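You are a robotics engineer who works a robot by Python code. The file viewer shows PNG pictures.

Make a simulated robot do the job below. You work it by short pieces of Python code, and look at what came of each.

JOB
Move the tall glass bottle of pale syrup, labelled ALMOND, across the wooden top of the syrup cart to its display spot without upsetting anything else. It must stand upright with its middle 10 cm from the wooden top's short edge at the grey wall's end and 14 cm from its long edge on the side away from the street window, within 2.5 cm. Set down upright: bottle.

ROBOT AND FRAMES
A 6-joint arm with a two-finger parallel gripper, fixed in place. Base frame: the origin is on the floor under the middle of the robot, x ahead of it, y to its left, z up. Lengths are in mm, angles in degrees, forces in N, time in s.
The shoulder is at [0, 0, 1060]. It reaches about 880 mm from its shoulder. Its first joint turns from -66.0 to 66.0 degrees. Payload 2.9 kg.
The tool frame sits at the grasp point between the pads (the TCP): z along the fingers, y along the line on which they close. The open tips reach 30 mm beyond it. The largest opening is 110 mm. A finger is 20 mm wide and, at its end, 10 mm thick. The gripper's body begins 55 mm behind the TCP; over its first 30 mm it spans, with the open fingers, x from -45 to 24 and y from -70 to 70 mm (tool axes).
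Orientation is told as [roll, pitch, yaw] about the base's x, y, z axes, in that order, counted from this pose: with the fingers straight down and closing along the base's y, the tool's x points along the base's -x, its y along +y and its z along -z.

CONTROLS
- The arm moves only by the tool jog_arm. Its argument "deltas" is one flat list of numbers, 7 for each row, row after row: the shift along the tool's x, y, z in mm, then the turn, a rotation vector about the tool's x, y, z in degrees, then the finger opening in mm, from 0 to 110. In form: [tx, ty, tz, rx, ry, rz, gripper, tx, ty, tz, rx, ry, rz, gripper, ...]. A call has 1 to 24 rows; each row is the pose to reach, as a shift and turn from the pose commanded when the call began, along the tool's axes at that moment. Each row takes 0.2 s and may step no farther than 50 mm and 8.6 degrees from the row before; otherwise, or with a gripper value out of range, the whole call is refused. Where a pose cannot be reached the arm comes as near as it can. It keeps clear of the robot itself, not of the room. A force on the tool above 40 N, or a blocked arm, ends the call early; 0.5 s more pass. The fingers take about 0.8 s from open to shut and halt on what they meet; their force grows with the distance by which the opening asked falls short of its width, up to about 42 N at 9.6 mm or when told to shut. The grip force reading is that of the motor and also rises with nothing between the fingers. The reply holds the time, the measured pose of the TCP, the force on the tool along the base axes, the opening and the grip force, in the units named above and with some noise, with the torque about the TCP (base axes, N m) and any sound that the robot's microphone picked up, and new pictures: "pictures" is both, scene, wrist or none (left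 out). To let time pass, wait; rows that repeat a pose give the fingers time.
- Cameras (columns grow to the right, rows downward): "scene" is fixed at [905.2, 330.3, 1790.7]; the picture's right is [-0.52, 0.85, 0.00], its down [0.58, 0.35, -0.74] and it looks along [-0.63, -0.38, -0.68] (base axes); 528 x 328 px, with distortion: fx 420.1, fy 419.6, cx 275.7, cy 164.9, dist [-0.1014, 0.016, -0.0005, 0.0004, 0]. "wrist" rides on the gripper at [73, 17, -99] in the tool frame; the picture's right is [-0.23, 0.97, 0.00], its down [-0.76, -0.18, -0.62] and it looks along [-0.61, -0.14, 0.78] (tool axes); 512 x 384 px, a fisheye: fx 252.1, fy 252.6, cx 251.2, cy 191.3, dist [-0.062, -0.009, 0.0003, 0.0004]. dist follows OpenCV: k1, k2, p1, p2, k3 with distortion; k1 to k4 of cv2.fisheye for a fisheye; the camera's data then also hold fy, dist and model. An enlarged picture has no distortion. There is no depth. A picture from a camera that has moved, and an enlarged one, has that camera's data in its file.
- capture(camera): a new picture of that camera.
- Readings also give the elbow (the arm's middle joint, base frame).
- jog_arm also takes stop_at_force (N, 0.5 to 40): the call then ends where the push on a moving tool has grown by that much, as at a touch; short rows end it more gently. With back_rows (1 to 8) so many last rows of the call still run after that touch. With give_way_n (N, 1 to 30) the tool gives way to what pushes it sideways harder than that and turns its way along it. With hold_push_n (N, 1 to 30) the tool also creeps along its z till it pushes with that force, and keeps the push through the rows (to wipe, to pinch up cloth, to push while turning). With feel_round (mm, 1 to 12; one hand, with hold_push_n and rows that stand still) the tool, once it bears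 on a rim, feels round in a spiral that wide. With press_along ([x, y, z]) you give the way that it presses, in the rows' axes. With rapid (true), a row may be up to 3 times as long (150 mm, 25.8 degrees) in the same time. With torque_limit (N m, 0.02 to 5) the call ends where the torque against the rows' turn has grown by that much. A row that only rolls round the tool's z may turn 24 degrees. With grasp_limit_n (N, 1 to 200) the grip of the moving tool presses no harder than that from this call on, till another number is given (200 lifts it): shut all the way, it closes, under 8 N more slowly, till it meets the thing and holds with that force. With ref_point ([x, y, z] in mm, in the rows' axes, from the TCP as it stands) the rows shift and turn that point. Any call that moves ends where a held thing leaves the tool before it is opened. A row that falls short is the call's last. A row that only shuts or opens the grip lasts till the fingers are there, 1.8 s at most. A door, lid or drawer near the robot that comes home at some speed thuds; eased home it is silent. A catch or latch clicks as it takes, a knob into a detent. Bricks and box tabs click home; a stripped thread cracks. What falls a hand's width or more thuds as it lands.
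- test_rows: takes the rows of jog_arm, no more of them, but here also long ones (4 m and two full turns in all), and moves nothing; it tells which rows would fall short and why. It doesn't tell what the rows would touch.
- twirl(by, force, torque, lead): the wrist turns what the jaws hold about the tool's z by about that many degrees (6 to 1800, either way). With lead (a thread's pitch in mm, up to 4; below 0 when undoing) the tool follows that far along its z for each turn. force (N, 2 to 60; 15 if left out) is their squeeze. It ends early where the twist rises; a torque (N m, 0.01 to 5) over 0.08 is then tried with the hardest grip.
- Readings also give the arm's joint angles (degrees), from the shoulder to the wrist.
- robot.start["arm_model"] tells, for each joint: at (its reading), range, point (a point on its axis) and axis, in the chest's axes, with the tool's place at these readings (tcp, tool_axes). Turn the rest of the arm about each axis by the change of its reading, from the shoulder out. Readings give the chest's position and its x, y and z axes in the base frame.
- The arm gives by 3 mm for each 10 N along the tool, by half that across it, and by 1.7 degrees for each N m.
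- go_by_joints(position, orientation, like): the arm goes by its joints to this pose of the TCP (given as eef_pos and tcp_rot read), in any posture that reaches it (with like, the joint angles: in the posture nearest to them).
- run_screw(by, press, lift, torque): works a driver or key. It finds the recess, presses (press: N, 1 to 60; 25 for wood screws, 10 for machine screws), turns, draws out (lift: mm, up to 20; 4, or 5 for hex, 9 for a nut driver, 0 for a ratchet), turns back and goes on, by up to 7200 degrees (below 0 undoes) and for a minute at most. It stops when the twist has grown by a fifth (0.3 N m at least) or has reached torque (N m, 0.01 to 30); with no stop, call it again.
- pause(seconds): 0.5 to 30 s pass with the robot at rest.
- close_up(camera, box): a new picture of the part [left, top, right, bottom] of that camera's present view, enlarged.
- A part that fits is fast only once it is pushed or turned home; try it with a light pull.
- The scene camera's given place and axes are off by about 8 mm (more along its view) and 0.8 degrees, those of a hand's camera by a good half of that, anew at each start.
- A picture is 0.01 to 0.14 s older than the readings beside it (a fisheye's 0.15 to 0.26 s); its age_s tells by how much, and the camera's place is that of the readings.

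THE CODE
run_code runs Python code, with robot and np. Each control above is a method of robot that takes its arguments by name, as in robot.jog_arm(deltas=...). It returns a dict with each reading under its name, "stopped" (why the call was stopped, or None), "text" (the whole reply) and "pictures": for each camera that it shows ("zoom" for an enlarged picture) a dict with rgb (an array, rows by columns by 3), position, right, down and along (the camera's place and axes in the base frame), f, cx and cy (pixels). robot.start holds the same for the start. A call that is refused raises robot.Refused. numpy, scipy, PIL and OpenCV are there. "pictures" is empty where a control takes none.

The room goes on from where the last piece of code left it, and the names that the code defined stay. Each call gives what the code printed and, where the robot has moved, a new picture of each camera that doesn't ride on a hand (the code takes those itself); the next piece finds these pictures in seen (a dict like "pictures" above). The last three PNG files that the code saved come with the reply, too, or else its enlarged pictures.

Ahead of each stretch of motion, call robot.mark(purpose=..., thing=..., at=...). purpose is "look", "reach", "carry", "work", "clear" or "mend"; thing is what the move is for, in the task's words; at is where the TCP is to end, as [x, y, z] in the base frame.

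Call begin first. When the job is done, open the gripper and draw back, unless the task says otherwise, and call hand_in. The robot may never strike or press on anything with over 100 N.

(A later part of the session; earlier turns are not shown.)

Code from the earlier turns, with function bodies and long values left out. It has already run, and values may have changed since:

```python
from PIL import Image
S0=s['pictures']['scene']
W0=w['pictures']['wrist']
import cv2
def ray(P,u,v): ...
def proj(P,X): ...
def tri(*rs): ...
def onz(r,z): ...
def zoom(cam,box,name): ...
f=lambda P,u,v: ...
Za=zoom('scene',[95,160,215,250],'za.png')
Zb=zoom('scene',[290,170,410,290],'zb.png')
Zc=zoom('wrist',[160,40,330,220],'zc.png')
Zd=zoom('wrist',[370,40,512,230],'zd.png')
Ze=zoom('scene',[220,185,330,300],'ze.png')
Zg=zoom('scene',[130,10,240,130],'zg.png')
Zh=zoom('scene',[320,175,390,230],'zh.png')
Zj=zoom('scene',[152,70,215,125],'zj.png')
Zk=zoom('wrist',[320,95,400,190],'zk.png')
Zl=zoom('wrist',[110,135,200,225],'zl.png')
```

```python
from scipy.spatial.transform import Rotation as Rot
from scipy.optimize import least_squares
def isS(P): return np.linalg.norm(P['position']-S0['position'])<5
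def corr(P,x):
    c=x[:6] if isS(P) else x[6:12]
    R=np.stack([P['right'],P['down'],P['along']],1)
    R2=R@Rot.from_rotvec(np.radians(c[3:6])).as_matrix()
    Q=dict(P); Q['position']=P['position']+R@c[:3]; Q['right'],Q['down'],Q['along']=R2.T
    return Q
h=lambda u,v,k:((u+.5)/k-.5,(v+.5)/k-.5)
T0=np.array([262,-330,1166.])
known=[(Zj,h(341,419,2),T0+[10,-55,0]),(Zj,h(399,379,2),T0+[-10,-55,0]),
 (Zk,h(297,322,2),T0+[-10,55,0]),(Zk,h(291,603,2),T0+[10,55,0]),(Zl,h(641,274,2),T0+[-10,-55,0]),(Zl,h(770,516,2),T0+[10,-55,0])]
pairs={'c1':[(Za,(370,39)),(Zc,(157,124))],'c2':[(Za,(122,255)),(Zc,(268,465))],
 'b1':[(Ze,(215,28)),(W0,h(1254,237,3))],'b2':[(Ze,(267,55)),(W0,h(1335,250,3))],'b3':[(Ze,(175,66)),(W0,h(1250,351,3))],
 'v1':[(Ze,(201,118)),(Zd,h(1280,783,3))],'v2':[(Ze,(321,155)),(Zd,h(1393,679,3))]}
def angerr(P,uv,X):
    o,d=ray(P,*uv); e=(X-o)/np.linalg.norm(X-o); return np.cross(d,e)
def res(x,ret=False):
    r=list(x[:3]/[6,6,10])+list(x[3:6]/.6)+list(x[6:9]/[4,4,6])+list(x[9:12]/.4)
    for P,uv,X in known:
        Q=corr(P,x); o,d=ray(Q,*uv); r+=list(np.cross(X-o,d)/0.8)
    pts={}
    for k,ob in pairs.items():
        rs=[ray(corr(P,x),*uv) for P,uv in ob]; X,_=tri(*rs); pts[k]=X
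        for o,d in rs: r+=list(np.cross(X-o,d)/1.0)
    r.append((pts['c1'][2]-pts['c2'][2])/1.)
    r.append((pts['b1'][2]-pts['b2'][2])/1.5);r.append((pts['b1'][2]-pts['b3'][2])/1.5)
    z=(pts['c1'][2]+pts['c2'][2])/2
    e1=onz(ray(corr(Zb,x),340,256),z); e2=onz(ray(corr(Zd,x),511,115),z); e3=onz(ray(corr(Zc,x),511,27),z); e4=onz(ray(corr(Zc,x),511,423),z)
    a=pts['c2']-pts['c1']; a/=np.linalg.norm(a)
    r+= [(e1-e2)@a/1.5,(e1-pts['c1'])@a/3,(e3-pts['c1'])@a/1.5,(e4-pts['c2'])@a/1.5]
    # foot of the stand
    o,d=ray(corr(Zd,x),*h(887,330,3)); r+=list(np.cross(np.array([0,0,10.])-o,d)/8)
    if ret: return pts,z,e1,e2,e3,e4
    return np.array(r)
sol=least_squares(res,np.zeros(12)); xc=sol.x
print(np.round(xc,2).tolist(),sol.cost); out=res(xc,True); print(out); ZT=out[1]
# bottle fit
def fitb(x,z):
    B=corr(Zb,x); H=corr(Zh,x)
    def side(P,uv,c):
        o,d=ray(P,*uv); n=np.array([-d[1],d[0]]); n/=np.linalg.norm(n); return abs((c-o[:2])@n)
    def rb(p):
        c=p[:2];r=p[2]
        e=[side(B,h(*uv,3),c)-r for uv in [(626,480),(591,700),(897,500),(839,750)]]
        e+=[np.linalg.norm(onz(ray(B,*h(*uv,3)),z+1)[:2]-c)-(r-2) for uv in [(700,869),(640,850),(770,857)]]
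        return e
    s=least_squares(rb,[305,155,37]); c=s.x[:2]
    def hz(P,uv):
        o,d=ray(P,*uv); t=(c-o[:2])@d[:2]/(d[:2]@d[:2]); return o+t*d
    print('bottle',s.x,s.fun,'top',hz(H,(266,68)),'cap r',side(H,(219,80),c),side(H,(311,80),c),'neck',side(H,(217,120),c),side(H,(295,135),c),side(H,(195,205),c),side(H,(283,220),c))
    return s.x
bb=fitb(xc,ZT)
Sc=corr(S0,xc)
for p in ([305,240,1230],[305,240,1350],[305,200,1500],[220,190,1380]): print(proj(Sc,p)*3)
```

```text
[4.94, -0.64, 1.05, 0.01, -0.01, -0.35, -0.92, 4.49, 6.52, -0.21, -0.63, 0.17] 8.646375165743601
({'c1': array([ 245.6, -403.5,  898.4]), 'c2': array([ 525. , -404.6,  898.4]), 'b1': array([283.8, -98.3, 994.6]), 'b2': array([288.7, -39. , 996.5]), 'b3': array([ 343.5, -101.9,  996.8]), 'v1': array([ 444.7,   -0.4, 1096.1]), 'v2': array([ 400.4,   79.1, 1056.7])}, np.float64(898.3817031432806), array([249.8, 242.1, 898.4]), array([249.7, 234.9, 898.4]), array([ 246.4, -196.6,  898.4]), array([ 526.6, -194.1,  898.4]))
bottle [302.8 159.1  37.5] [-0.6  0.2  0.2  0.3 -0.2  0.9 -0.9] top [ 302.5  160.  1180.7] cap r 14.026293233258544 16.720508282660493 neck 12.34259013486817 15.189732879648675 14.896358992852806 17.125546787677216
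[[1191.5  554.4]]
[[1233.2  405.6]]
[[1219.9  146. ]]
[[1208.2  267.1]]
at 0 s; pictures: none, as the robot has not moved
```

```python
from scipy.interpolate import CubicSpline, BPoly
cmd=np.array([262,-330,1196.]); RT=np.diag([-1,1,-1.])
def bez(pts,n,ease=True):
    P=np.array(pts,float); b=BPoly(P[:,None,:],[0,1]); u=np.linspace(0,1,600); C=b(u)
    s=np.r_[0,np.cumsum(np.linalg.norm(np.diff(C,axis=0),axis=1))]
    t=np.arange(1,n+1)/n
    if ease: t=(1-np.cos(np.pi*t))/2
    return np.stack([np.interp(t*s[-1],s,C[:,i]) for i in range(3)],1)
def rows(path,g,frm=None):
    frm=cmd if frm is None else frm
    g=np.broadcast_to(g,len(path)); o=[]
    for p,gg in zip(path,g): o+=[float(v) for v in RT.T@(p-frm)]+[0.,0.,0.,float(gg)]
    return o
print(robot.test_rows(deltas=rows(np.array([[280,-100,1250],[303,160,1250],[303,160,1150],[303,160,1290],[275,80,1300],[290,0,1300],[320,-100,1300],[386,-304,1280],[386,-304,1150],[386,-304,1290]]),70))['text'])
goal=np.array([303,160,1245.])
path=bez([cmd,[275,-200,1260],[300,60,1265],goal],17)
print(path)
robot.mark(purpose='reach',thing='ALMOND syrup bottle',at=[303,160,1150])
r=robot.jog_arm(deltas=rows(path,np.linspace(110,72,17)),pictures='none'); cmd=goal; print(r['text'])
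W1=robot.capture(camera='wrist')['pictures']['wrist']
Image.fromarray(W1['rgb']).resize((1536,1152),Image.LANCZOS).save('w1.png')
print(proj(corr(W1,xc),[303,160,1181])*3)
```

```text
every row is in reach
[[ 262.4 -326.2 1197.8]
 [ 263.5 -314.7 1203. ]
 [ 265.4 -295.7 1210.5]
 [ 268.  -269.4 1219.2]
 [ 271.2 -236.7 1228.1]
 [ 274.8 -198.5 1236.3]
 [ 278.8 -156.2 1243.3]
 [ 282.9 -111.4 1248.7]
 [ 287.   -65.6 1252.6]
 [ 290.8  -20.5 1254.8]
 [ 294.3   22.3 1255.4]
 [ 297.3   61.4 1254.7]
 [ 299.7   95.4 1252.9]
 [ 301.3  123.  1250.5]
 [ 302.4  143.4 1247.9]
 [ 302.9  155.8 1245.8]
 [ 303.   160.  1245. ]]
t: 4.3
eef_pos: [302.9, 159.3, 1243.2]
tcp_rot: [0.1, 0.1, -0.2]
force: [-0.1, 0.6, -0.4]
moment: [0.03, -0.01, 0.01]
finger_gap: 71.0
grip_force: 0.1
joint angles: [-27.9, -0.1, 0.0, 92.1, 0.8, 88.0, 27.3]
elbow: [25.7, 11.7, 1426.2]
joints allow a turn about the tool's z of: [160.0, -220.0]
chest position: [0.6, 0.7, 1060.1]
chest axes: [[1.0, 0.0, 0.0], [0.0, 1.0, 0.0], [0.0, 0.0, 1.0]]
[[764.3 365.1]]
at 4 s; pictures: scene, w1.png
```

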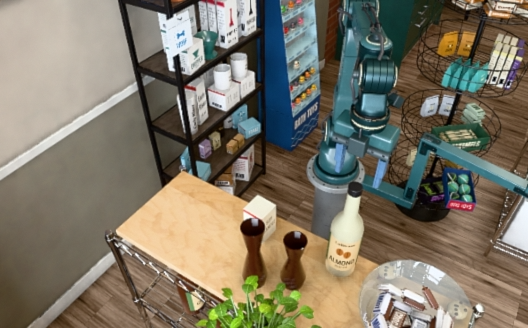

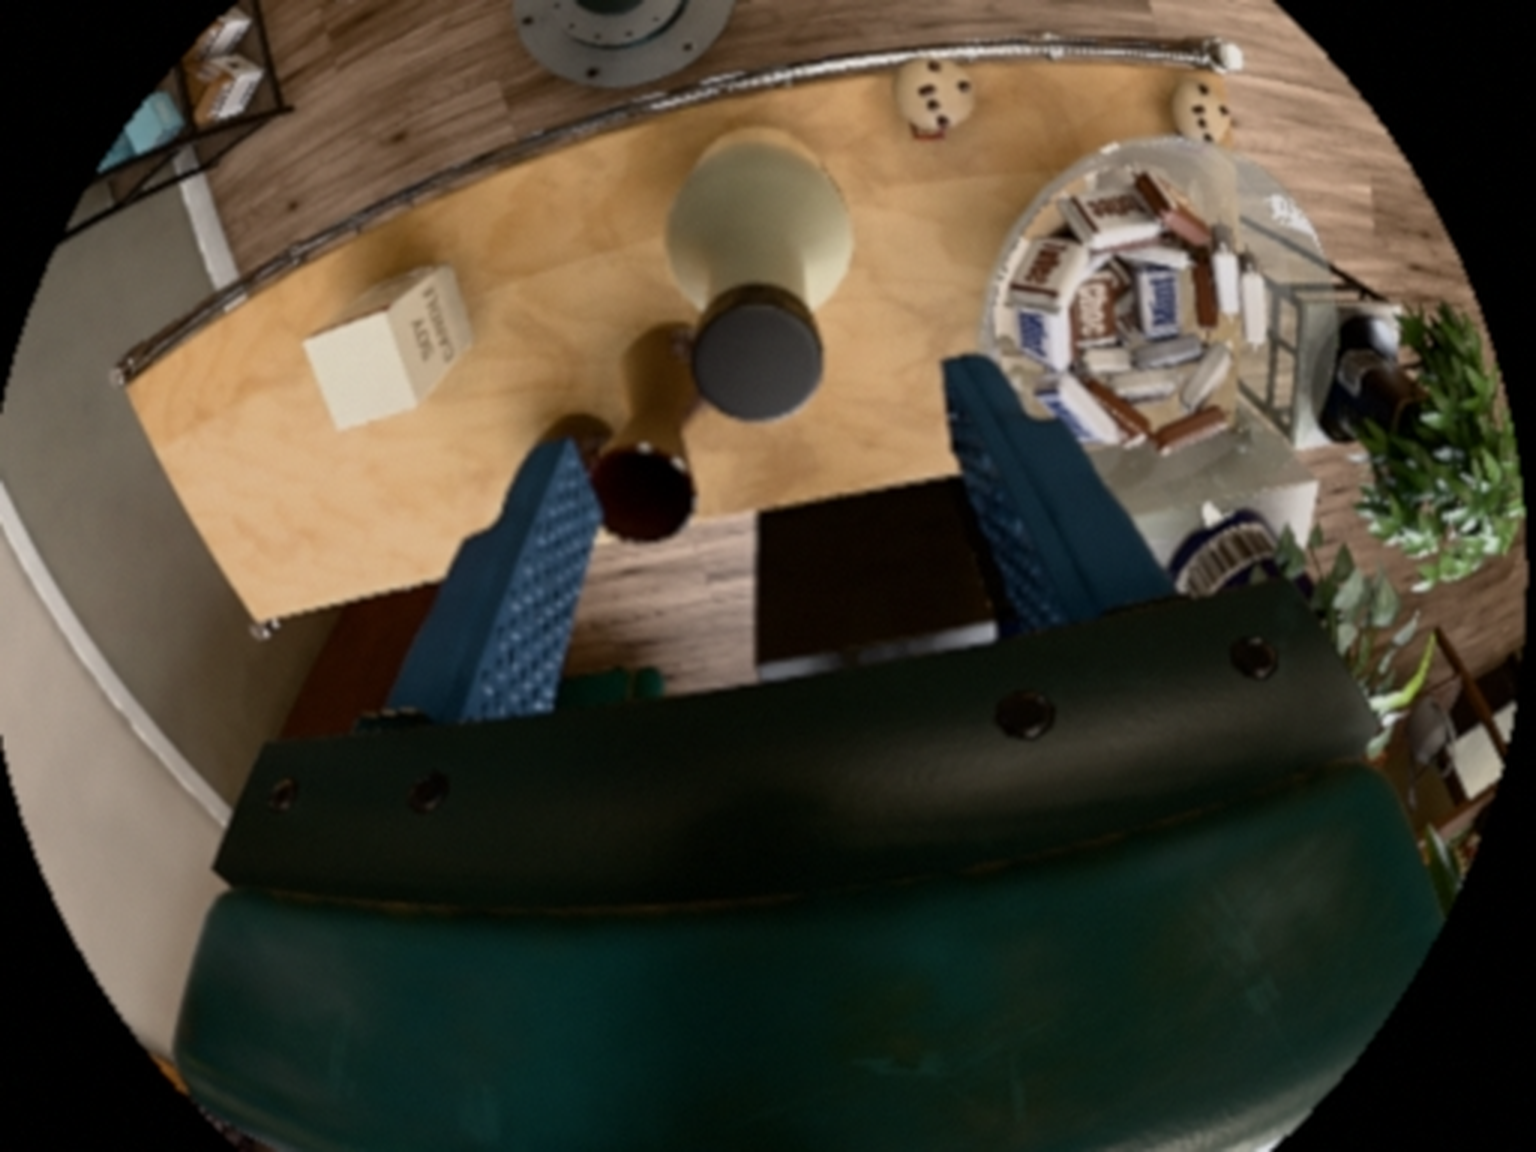

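```python
Zm=zoom('wrist',[195,35,310,150],'zm.png')
Zn=zoom('scene',[325,135,405,205],'zn.png')
Zo=zoom('wrist',[30,70,170,220],'zo.png')
Wc=corr(W1,xc)
print(tri(ray(Wc,*h(757,361,3)),ray(corr(Zh,xc),266,68)))
for k,uv in (('c1',(127,385)),('c2',(258,622))):
    print(k,tri(ray(Wc,*h(*uv,3)),*[ray(corr(P,xc),*q) for P,q in pairs[k]]))
Z=corr(Zn,xc); im=cv2.resize(Z['rgb'],None,fx=2,fy=2,interpolation=cv2.INTER_CUBIC)
for sx in (-10,10):
    for sy in (-35.5,35.5):
        u,v=proj(Z,[302.9+sx,159.5+sy,1213.5])[0]; cv2.circle(im,(int(2*u+.5),int(2*v+.5)),3,(255,0,0),-1)
Image.fromarray(im).save('zn.png')
```

```text
zm.png (512, 512, 3) {'position': array([ 229.7,  177.9, 1343.9]), 'right': array([ 0.2,  1. , -0. ]), 'down': array([ 0.8, -0.2,  0.6]), 'along': array([ 0.6, -0.1, -0.8]), 'f': 860.8, 'cx': 250.0, 'cy': 654.2, 'age_s': 0.222}
zn.png (328, 528, 3) {'position': array([ 905.2,  330.3, 1790.7]), 'right': array([-0.5,  0.9,  0. ]), 'down': array([ 0.6,  0.4, -0.7]), 'along': array([-0.6, -0.4, -0.7]), 'f': 1948.9, 'cx': -153.7, 'cy': 140.1, 'age_s': 0.045}
zo.png (512, 512, 3) {'position': array([ 229.7,  177.9, 1343.9]), 'right': array([ 0.2,  1. , -0. ]), 'down': array([ 0.8, -0.2,  0.6]), 'along': array([ 0.6, -0.1, -0.8]), 'f': 376.3, 'cx': 639.0, 'cy': 397.4, 'age_s': 0.222}
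(array([ 301.6,  159.1, 1179.8]), [0.7176324190536063, 0.7176324190536005])
c1 (array([ 244.8, -403.9,  897.1]), [1.1231593286437929, 0.555541443493563, 0.936809629612125])
c2 (array([ 524.5, -404.8,  899. ]), [1.1333341151638734, 0.8526476240869105, 0.4113206321609141])
at 4 s; pictures: zm.png, zo.png, zn.png
```

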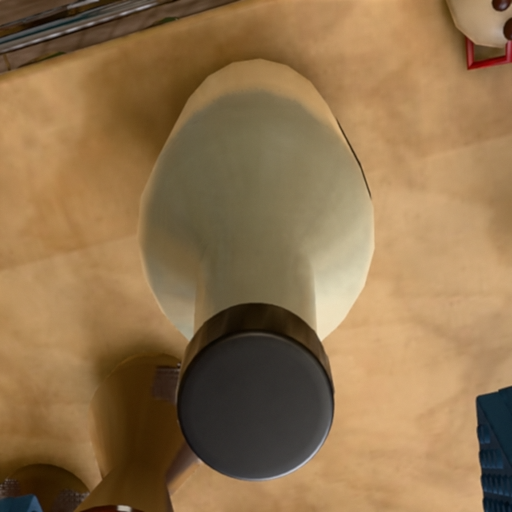

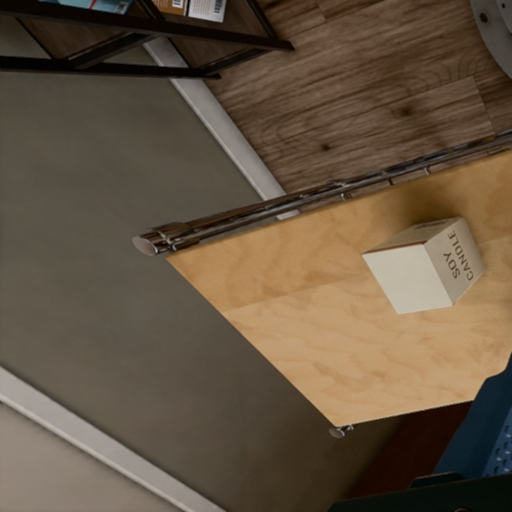

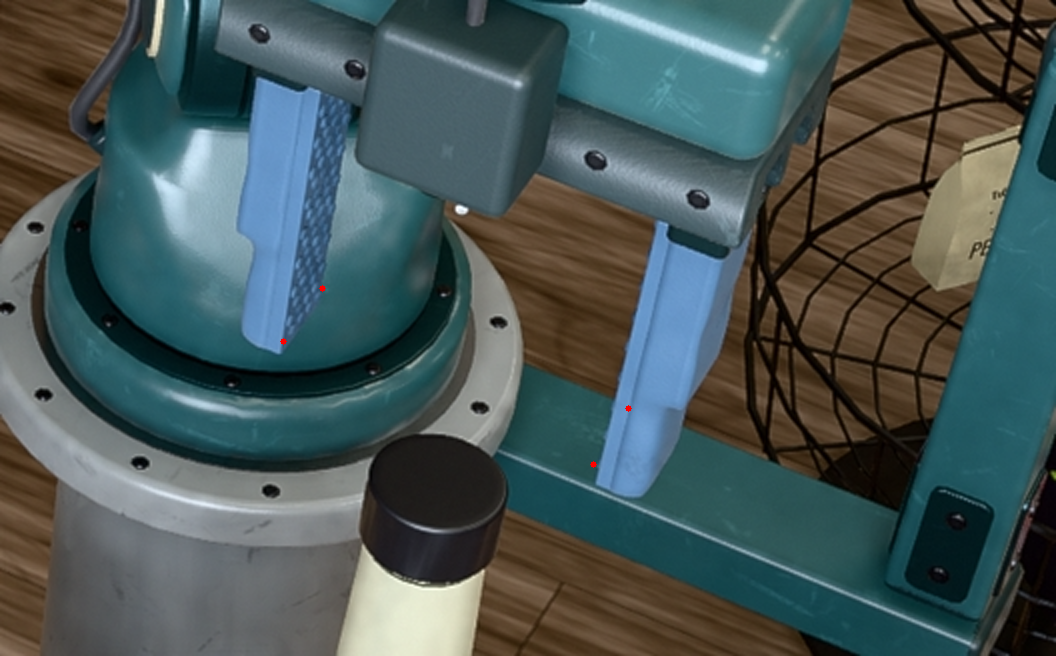

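```python
T1=np.array([302.9,159.6,1214.5])
known+=[(Zn,h(281,353,2),T1+[10,-35.8,0]),(Zn,h(596,483,2),T1+[10,35.8,0])]
pairs['cap']=[(Zh,(266,68)),(Zm,(255.5,405))]
pairs['c1'].append((Zo,(165,257))); pairs['c2'].append((Zo,(336,427)))
pairs['b1'].append((Zo,(363,254))); pairs['b2'].append((Zo,(424,244))); pairs['b3'].append((Zo,(397,314)))
sol=least_squares(res,xc); xc=sol.x
print(np.round(xc,2).tolist(),sol.cost); out=res(xc,True); print(out); ZT=out[1]
bb=fitb(xc,ZT)
M=corr(Zm,xc)
print('base near rim',onz(ray(M,258,59),ZT+4))
im=cv2.resize(Zm['rgb'],None,fx=2,fy=2,interpolation=cv2.INTER_CUBIC)
c=out[0]['cap']; a=np.linspace(0,2*np.pi,60)
for z,rr in ((ZT+4,37.5),(ZT+165,37.5),(c[2],15.5),(c[2]-18,15.5)):
    for u,v in proj(M,np.stack([c[0]+rr*np.cos(a),c[1]+rr*np.sin(a),z+0*a],1)): cv2.circle(im,(int(2*u+.5),int(2*v+.5)),2,(255,0,0),-1)
Image.fromarray(im).save('zm.png')
```

```text
[3.43, -8.14, 1.09, -0.32, 0.08, -0.5, -1.36, 5.25, 5.95, 0.03, -0.52, 0.21] 16.077215313601965
({'c1': array([ 244.9, -403.2,  897.6]), 'c2': array([ 524.1, -404.2,  898.2]), 'b1': array([283.5, -97.8, 995.7]), 'b2': array([288.4, -38. , 997.6]), 'b3': array([ 342.5, -102. ,  998.3]), 'v1': array([ 443.2,   -1.1, 1097.6]), 'v2': array([ 399.1,   78.7, 1058.5]), 'cap': array([ 300.8,  159.1, 1183. ])}, np.float64(897.8930652967567), array([246.8, 242.4, 897.9]), array([248.5, 239.5, 897.9]), array([ 245.2, -195.4,  897.9]), array([ 525.7, -193.2,  897.9]))
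bottle [300.3 158.9  37.6] [-0.4  0.  -0.1  0.6 -0.3  0.8 -0.7] top [ 300.3  159.  1182.4] cap r 14.913699738191161 15.836984331888566 neck 13.141913919247381 14.431659606328402 15.502112425306938 16.572850193825065
base near rim [266.  168.  901.9]
at 4 s; pictures: zm.png
```

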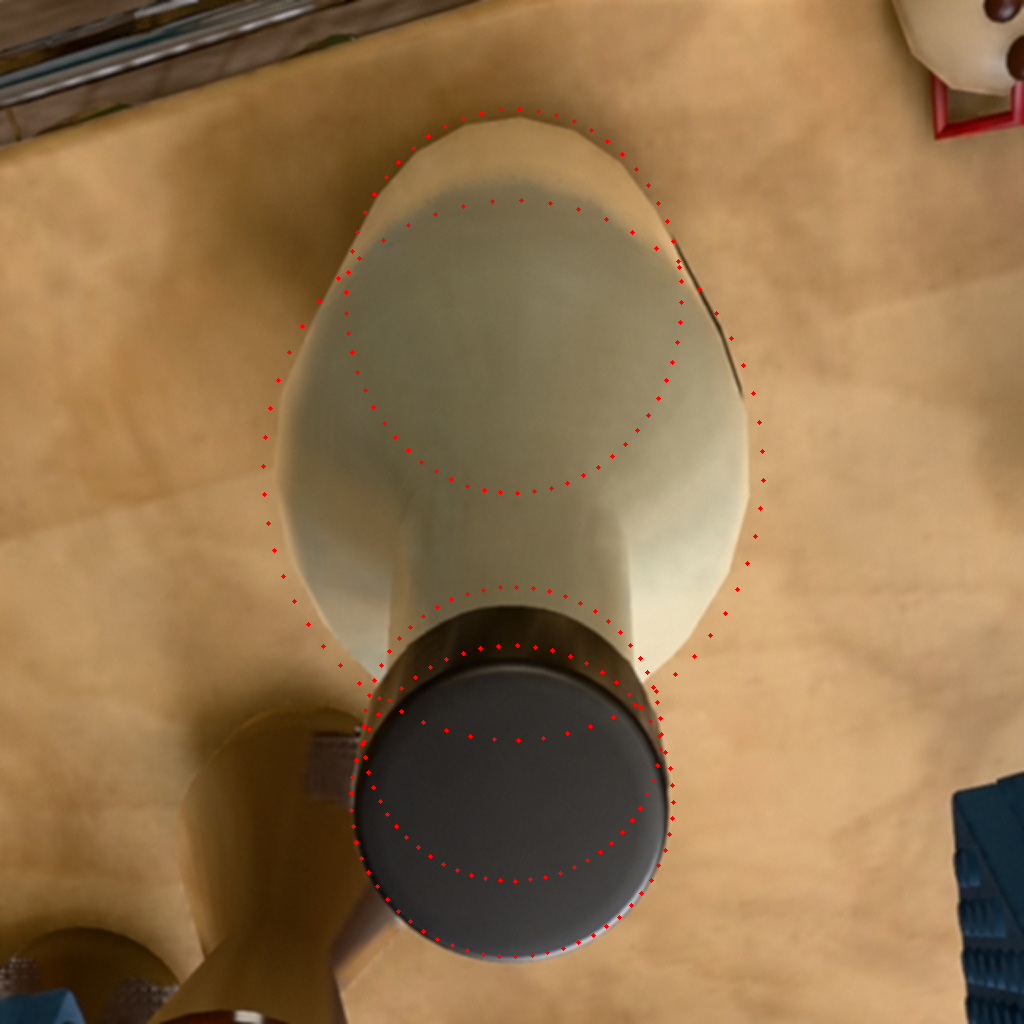

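```python
goal=np.array([301.5,159.2,1148.])
robot.mark(purpose='reach',thing='ALMOND syrup bottle',at=goal.tolist())
path=bez([cmd,[301.5,159.2,1210],goal],8)
path=np.vstack([path,goal,goal])
g=[72,72,70,66,62,58,54,50,40,0]
r=robot.jog_arm(deltas=rows(path,g),pictures='none'); cmd=goal; print(r['text']); rg=r
W2=robot.capture(camera='wrist')['pictures']['wrist']
Image.fromarray(W2['rgb']).resize((1024,768),Image.LANCZOS).save('w2.png')
Zp=zoom('scene',[290,150,410,290],'zp.png')
```

```text
t: 7.2
eef_pos: [302.3, 159.6, 1147.6]
tcp_rot: [0.1, 0.2, -0.1]
force: [0.6, 0.3, -0.2]
mean force: [-0.01, 0.43, 0.0]
moment: [0.02, -0.02, 0.03]
finger_gap: 30.4
grip_force: 42.6
joint angles: [-27.8, 1.3, 0.0, 108.2, 0.0, 70.6, 27.8]
elbow: [34.6, 16.7, 1425.2]
joints allow a turn about the tool's z of: [140.0, -200.0]
chest position: [0.6, 0.7, 1060.1]
chest axes: [[1.0, 0.0, 0.0], [0.0, 1.0, 0.0], [0.0, 0.0, 1.0]]
zp.png (328, 528, 3) {'position': array([ 905.2,  330.3, 1790.7]), 'right': array([-0.5,  0.9,  0. ]), 'down': array([ 0.6,  0.4, -0.7]), 'along': array([-0.6, -0.4, -0.7]), 'f': 965.9, 'cx': 90.0, 'cy': 34.4, 'age_s': 0.023}
at 7 s; pictures: scene, w2.png, zp.png
```

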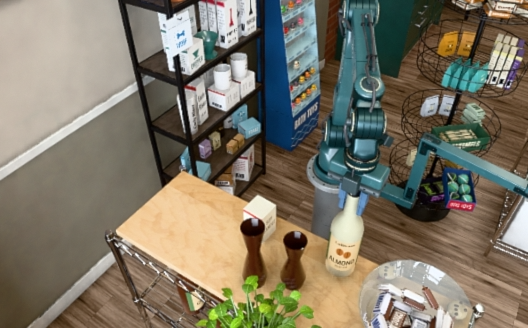

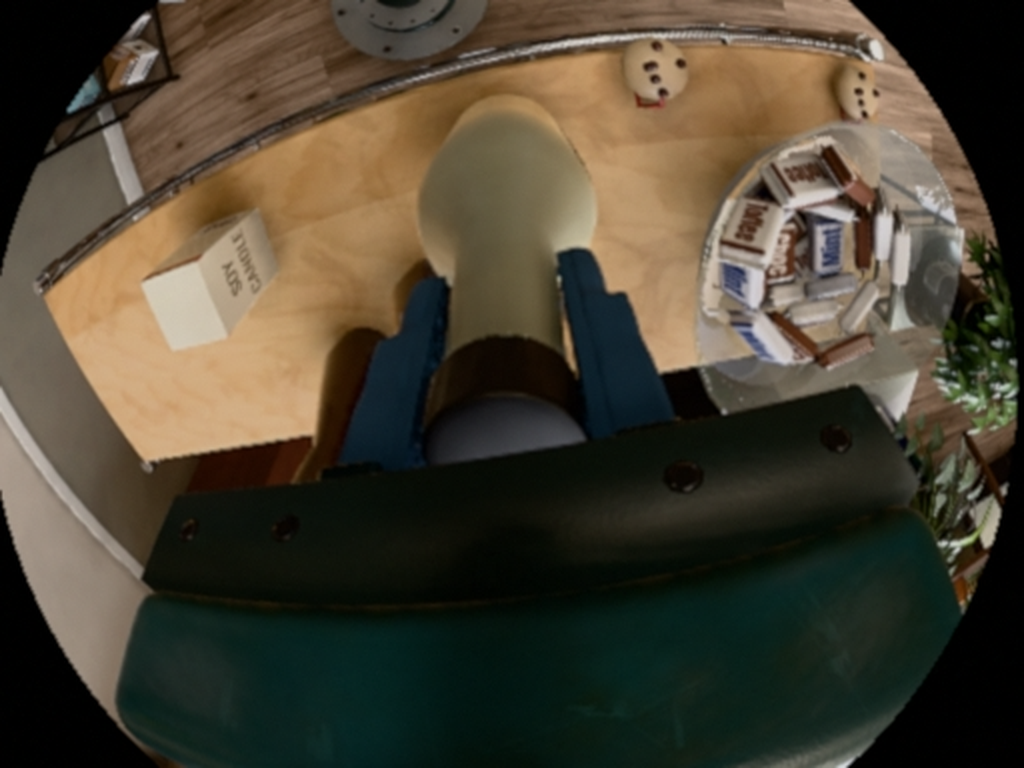

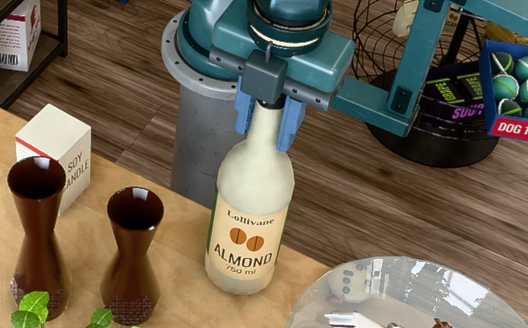

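```python
c1,c2=out[0]['c1'],out[0]['c2']; ax=(c2-c1)[:2]; ax/=np.linalg.norm(ax); ay=np.array([-ax[1],ax[0]])
spot=c1[:2]+140*ax+100*ay; print('spot',spot)
Zq=zoom('wrist',[190,35,320,240],'zq.png')
robot.mark(purpose='carry',thing='ALMOND syrup bottle',at=[float(spot[0]),float(spot[1]),1148.])
goal=np.array([301.5,159.2,1190.])
r=robot.jog_arm(deltas=rows(bez([cmd,goal],5),0),pictures='none'); cmd=goal; print(r['text'])
Zr=zoom('wrist',[190,35,320,240],'zr.png')
```

```text
spot [ 385.3 -303.7]
zq.png (512, 512, 3) {'position': array([ 229.5,  176.7, 1247.7]), 'right': array([ 0.2,  1. , -0. ]), 'down': array([ 0.8, -0.2,  0.6]), 'along': array([ 0.6, -0.1, -0.8]), 'f': 527.2, 'cx': 245.3, 'cy': 405.3, 'age_s': 0.201}
t: 8.5
eef_pos: [301.2, 159.2, 1191.7]
tcp_rot: [0.0, 0.2, -0.1]
force: [-0.9, -0.9, -12.9]
moment: [-0.01, 0.02, 0.0]
finger_gap: 30.4
grip_force: 41.4
joint angles: [-27.8, 0.1, 0.0, 101.8, 0.3, 78.3, 27.7]
elbow: [28.4, 16.7, 1428.0]
joints allow a turn about the tool's z of: [140.0, -200.0]
chest position: [0.7, 0.8, 1060.1]
chest axes: [[1.0, 0.0, -0.0001], [0.0, 1.0, -0.0001], [0.0001, 0.0001, 1.0]]
zr.png (512, 512, 3) {'position': array([ 227.6,  176.8, 1288.2]), 'right': array([ 0.2,  1. , -0. ]), 'down': array([ 0.8, -0.2,  0.6]), 'along': array([ 0.6, -0.1, -0.8]), 'f': 527.2, 'cx': 245.3, 'cy': 405.3, 'age_s': 0.202}
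at 9 s; pictures: scene, zq.png, zr.png
```

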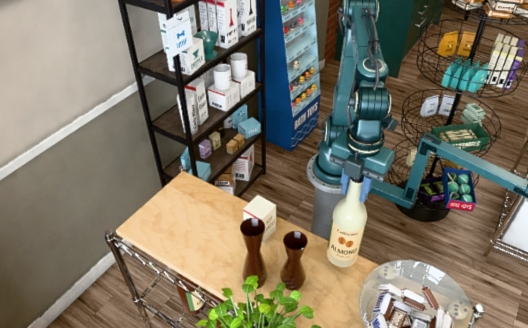

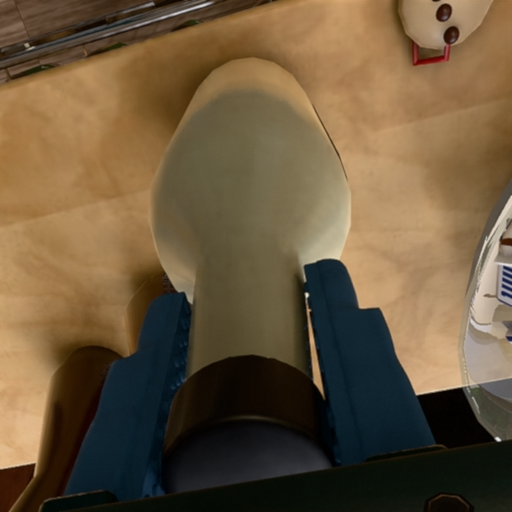

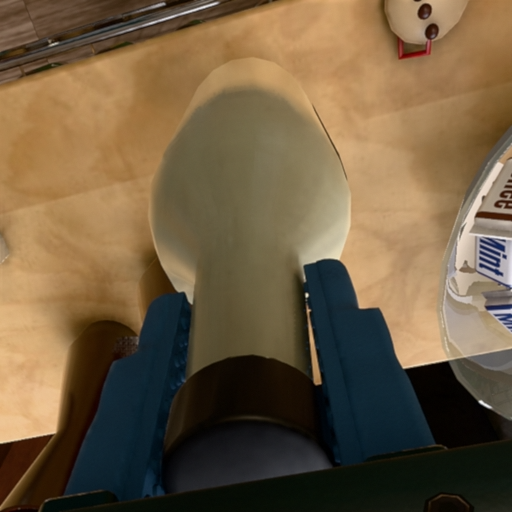

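```python
goal=np.array([spot[0],spot[1],1175.])
ctrl=[cmd,[295,159,1310],[255,60,1345],[280,-130,1335],[385,-300,1330],goal]
fine=bez(ctrl,200,False)
def clr(c,rad,top):
    dh=np.linalg.norm(fine[:,:2]-c,axis=1)-rad-38; dv=fine[:,2]-250-top
    return np.min(np.hypot(np.maximum(dh,0),np.maximum(dv,0)))
cl=[clr([399,79],36,1060),clr([443,-1],37,1099),clr([315,-70],44,998)]; print(cl)
path=bez(ctrl,24); print(np.linalg.norm(np.diff(np.vstack([cmd,path]),axis=0),axis=1).max(), path[:,2].max())
t=robot.test_rows(deltas=rows(path,0))['text']; print(t)
if min(cl)>40 and 'every row' in t:
    r=robot.jog_arm(deltas=rows(path,0),pictures='none'); cmd=goal; print(r['text'])
    Zs=zoom('wrist',[190,35,320,240],'zs.png')
    W3=robot.capture(camera='wrist')['pictures']['wrist']
    Image.fromarray(W3['rgb']).resize((1536,1152),Image.LANCZOS).save('w3.png')
    print(proj(corr(W3,xc),[c1,c2])*3+1)
```

```text
[np.float64(40.23465458815025), np.float64(78.84774231938209), np.float64(65.59515607594821)]
40.729044115031876 1323.7309234044385
every row is in reach
t: 13.9
eef_pos: [386.2, -302.5, 1175.6]
tcp_rot: [0.0, 0.2, -0.2]
force: [-0.3, -0.3, -12.2]
moment: [-0.09, 0.05, -0.02]
finger_gap: 30.2
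grip_force: 42.0
joint angles: [38.1, 24.2, 0.0, 72.4, 1.0, 83.4, -38.9]
elbow: [139.6, -108.7, 1384.6]
joints allow a turn about the tool's z of: [210.0, -130.0]
chest position: [0.7, 0.6, 1060.1]
chest axes: [[1.0, 0.0, -0.0001], [0.0, 1.0, 0.0001], [0.0001, -0.0001, 1.0]]
zs.png (512, 512, 3) {'position': array([ 312.4, -284.6, 1273.6]), 'right': array([0.2, 1. , 0. ]), 'down': array([ 0.8, -0.2,  0.6]), 'along': array([ 0.6, -0.1, -0.8]), 'f': 527.2, 'cx': 245.3, 'cy': 405.3, 'age_s': 0.222}
[[493.5  26.1]
 [645.3 478.8]]
at 14 s; pictures: scene, zs.png, w3.png
```

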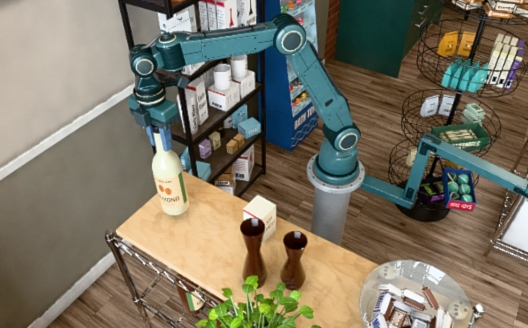

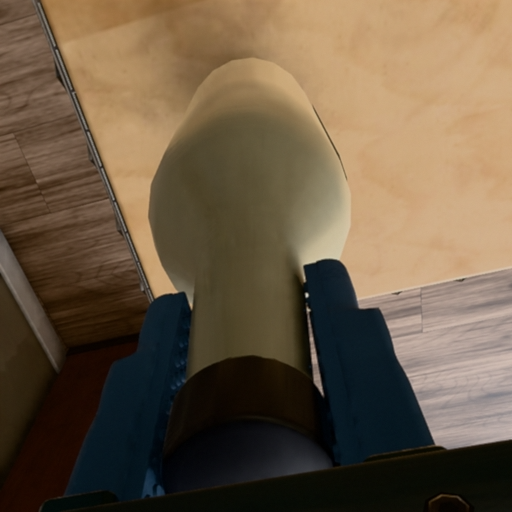

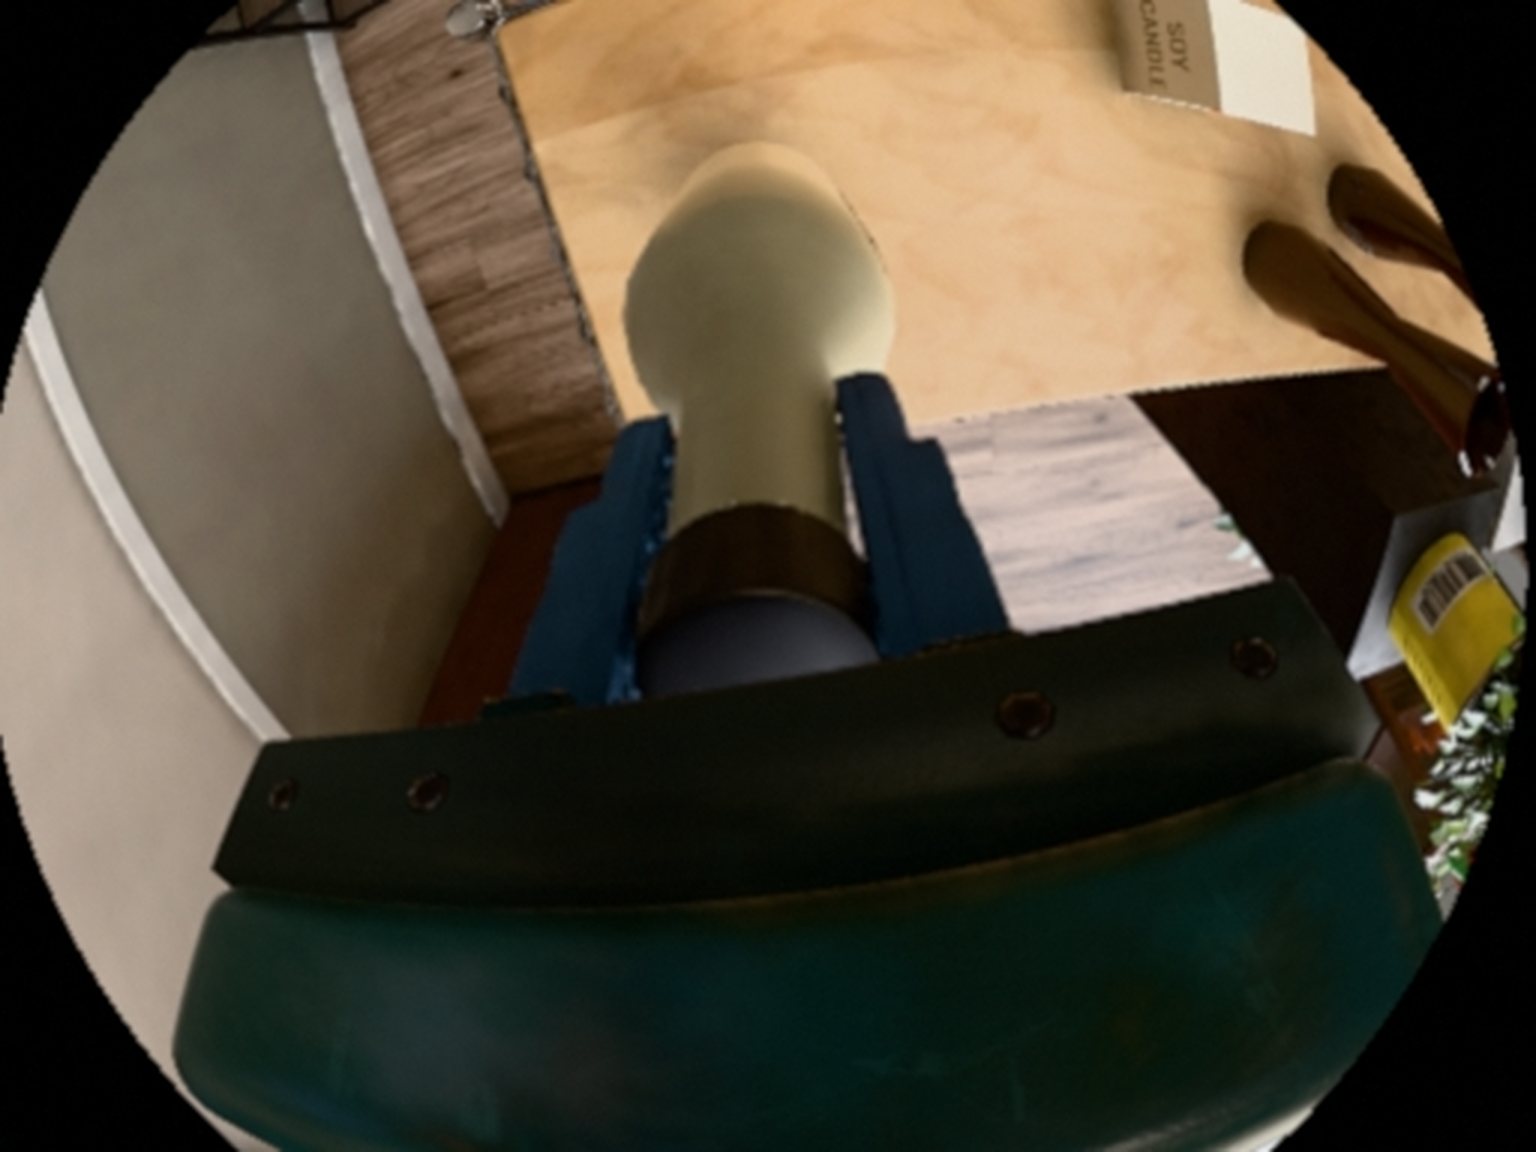

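```python
zs_=[1171,1166,1161,1157,1154,1151.5,1149.5,1148,1147,1146,1145,1144,1143]
path=np.array([[spot[0],spot[1],z] for z in zs_])
robot.mark(purpose='carry',thing='ALMOND syrup bottle',at=[float(spot[0]),float(spot[1]),1147.])
r=robot.jog_arm(deltas=rows(path,0),stop_at_force=9,pictures='none'); print(r['stopped']); print(r['text'])
Zt=zoom('scene',[95,110,255,250],'zt.png')
```

```text
stopped in row 13: the force on the tool changed by as much as was asked; the commanded pose now lies on the row's line, as far along as the tool got
t: 17.2
eef_pos: [385.7, -304.2, 1147.9]
tcp_rot: [0.1, 0.2, -0.1]
force: [-0.5, 0.2, -11.5]
moment: [0.02, -0.02, -0.02]
finger_gap: 30.2
grip_force: 41.9
joint angles: [38.2, 24.5, 0.0, 76.7, 0.1, 78.8, -38.2]
elbow: [140.8, -110.6, 1381.4]
joints allow a turn about the tool's z of: [210.0, -130.0]
chest position: [0.7, 0.6, 1060.1]
chest axes: [[1.0, 0.0, -0.0001], [0.0, 1.0, 0.0001], [0.0001, -0.0001, 1.0]]
stopped in row 13: the force on the tool changed by as much as was asked; the commanded pose now lies on the row's line, as far along as the tool got
zt.png (328, 528, 3) {'position': array([ 905.2,  330.3, 1790.7]), 'right': array([-0.5,  0.9,  0. ]), 'down': array([ 0.6,  0.4, -0.7]), 'along': array([-0.6, -0.4, -0.7]), 'f': 961.7, 'cx': 499.4, 'cy': 128.4, 'age_s': 0.033}
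at 17 s; pictures: scene, zt.png
```

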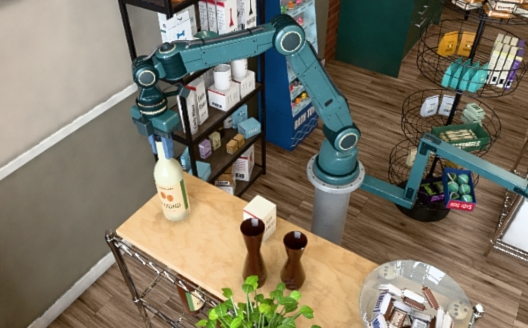

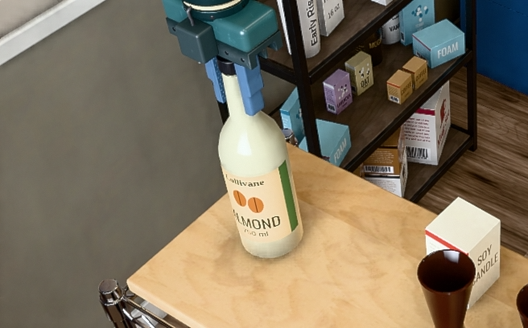

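```python
cmd=np.array([spot[0],spot[1],1147.8])
goal=cmd-[0,0,3.3]
r=robot.jog_arm(deltas=rows(np.array([cmd-[0,0,2],goal]),0),pictures='none'); cmd=goal; print(r['text'])
if r['force'][2]>-6:
    goal=np.array([spot[0]-15,spot[1],1300.])
    robot.mark(purpose='clear',thing='ALMOND syrup bottle',at=goal.tolist())
    path=np.vstack([cmd,bez([cmd,cmd+[0,0,70],cmd+[0,0,120],goal],9)])
    r=robot.jog_arm(deltas=rows(path,70),pictures='none'); cmd=goal; print(r['text'])
W4=robot.capture(camera='wrist')['pictures']['wrist']
Image.fromarray(W4['rgb']).resize((1536,1152),Image.LANCZOS).save('w4.png')
Zu=zoom('scene',[95,120,255,245],'zu.png')
Image.fromarray(Zu['rgb']).resize((1584,984),Image.LANCZOS).save('zu.png')
```

```text
t: 17.7
eef_pos: [385.7, -304.2, 1147.8]
tcp_rot: [0.1, 0.2, -0.1]
force: [-0.2, -0.6, -4.7]
moment: [0.07, 0.1, -0.03]
finger_gap: 30.2
grip_force: 42.7
joint angles: [38.2, 24.5, 0.0, 76.8, 0.1, 78.8, -38.2]
elbow: [140.8, -110.6, 1381.4]
joints allow a turn about the tool's z of: [210.0, -130.0]
chest position: [0.6, 0.6, 1060.1]
chest axes: [[1.0, 0.0, 0.0], [0.0, 1.0, 0.0001], [0.0, -0.0001, 1.0]]
t: 21.4
eef_pos: [370.3, -305.2, 1300.7]
tcp_rot: [0.1, 0.2, -0.1]
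force: [-1.3, -0.2, -0.1]
moment: [-0.02, -0.01, 0.01]
finger_gap: 70.2
grip_force: 0.0
joint angles: [39.4, 27.0, 0.0, 44.4, -0.1, 108.8, -39.2]
elbow: [147.2, -123.3, 1374.2]
joints allow a turn about the tool's z of: [210.0, -130.0]
chest position: [0.6, 0.7, 1060.1]
chest axes: [[1.0, 0.0, 0.0], [0.0, 1.0, 0.0], [0.0, 0.0, 1.0]]
zu.png (328, 528, 3) {'position': array([ 905.2,  330.3, 1790.7]), 'right': array([-0.5,  0.9,  0. ]), 'down': array([ 0.6,  0.4, -0.7]), 'along': array([-0.6, -0.4, -0.7]), 'f': 1077.9, 'cx': 527.8, 'cy': 117.6, 'age_s': 0.039}
at 21 s; pictures: scene, w4.png, zu.png
```

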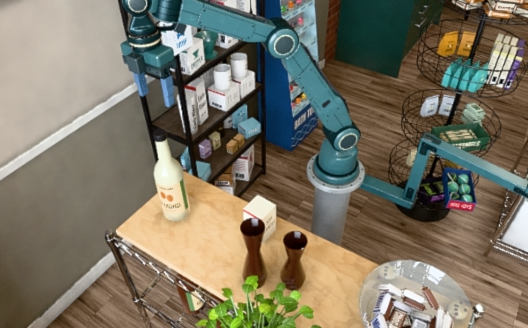

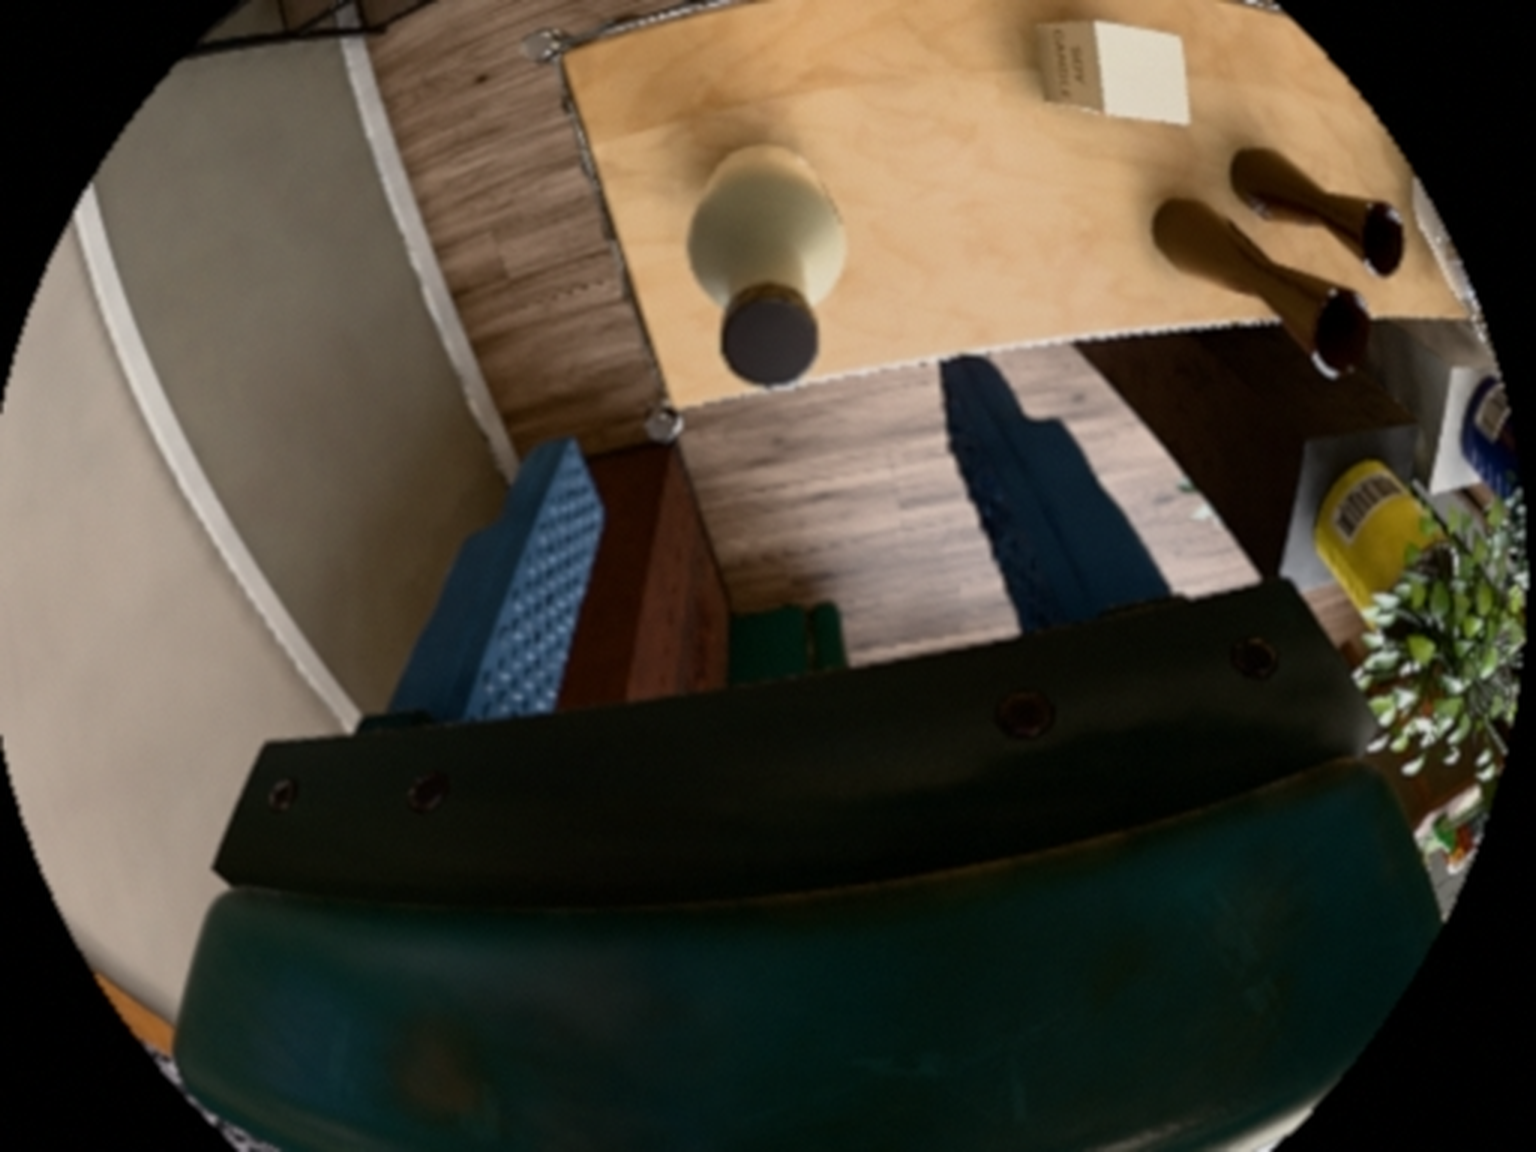

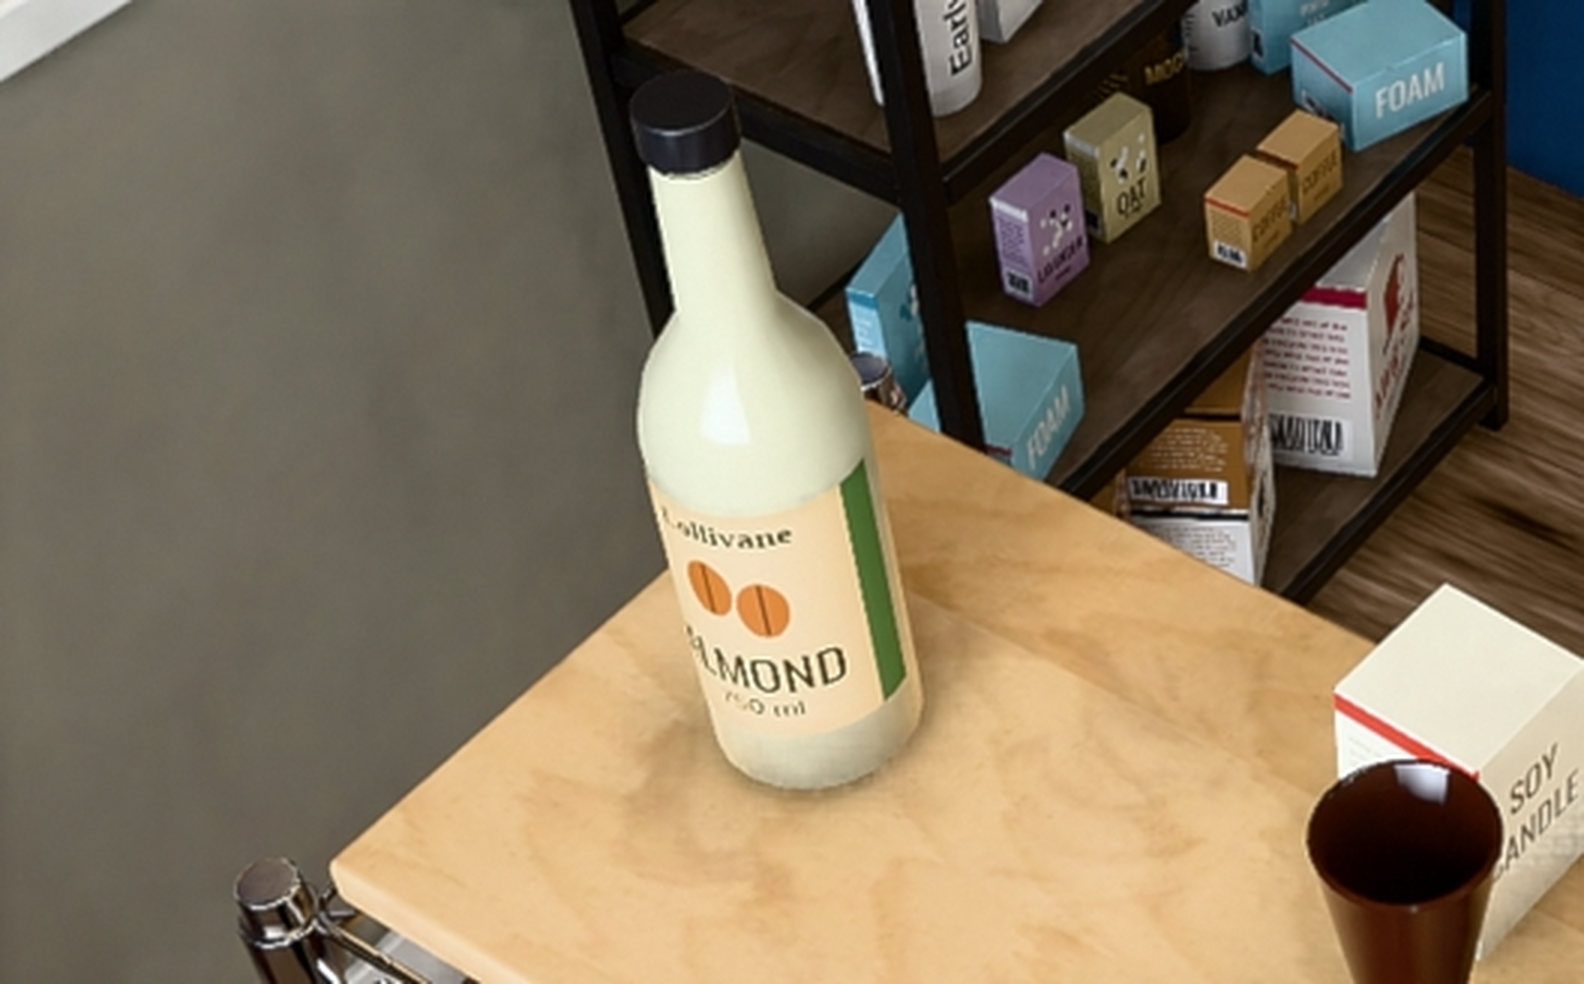

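```python
Wc=corr(W4,xc); U=corr(Zu,xc)
cap,e=tri(ray(Wc,*h(769,341,3)),ray(U,*h(682,101,3))); print(cap,e)
k1=onz(ray(Wc,*h(563,54,3)),ZT); k2=onz(ray(Wc,*h(673,408,3)),ZT); print(k1,k2,onz(ray(U,*h(331,864,3)),ZT))
a=(k2-k1)[:2]; a/=np.linalg.norm(a); b=np.array([-a[1],a[0]])
print('from long edge',(cap-k1)[:2]@a,'from short edge',(cap-k1)[:2]@b)
print('base rim radii',[np.linalg.norm(onz(ray(U,*h(*uv,3)),ZT)[:2]-cap[:2]) for uv in [(760,781),(815,790),(880,768)]])
Image.fromarray(np.hstack([S0['rgb'],seen['scene']['rgb']])).resize((1584,492),Image.LANCZOS).save('cmp.png')
```

```text
[ 382.5 -304.4 1183.7] [0.18346950304618762, 0.1834695030461085]
[ 244.4 -402.9  897.9] [ 522.8 -405.5  897.9] [ 523.4 -405.6  897.9]
from long edge 137.17728298624183 from short edge 99.79744590839867
base rim radii [np.float64(34.026930179009), np.float64(32.86617654042728), np.float64(32.66221717405368)]
at 21 s; pictures: cmp.png
```

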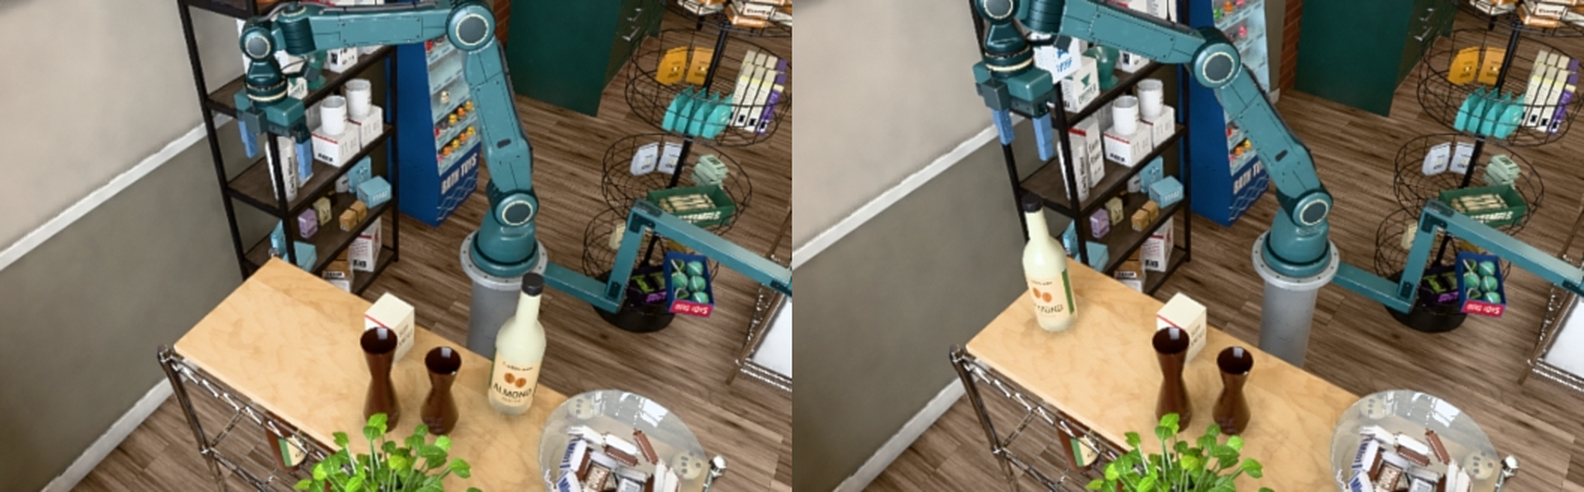

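Request:
hand_in()

```text
Handed in.
```

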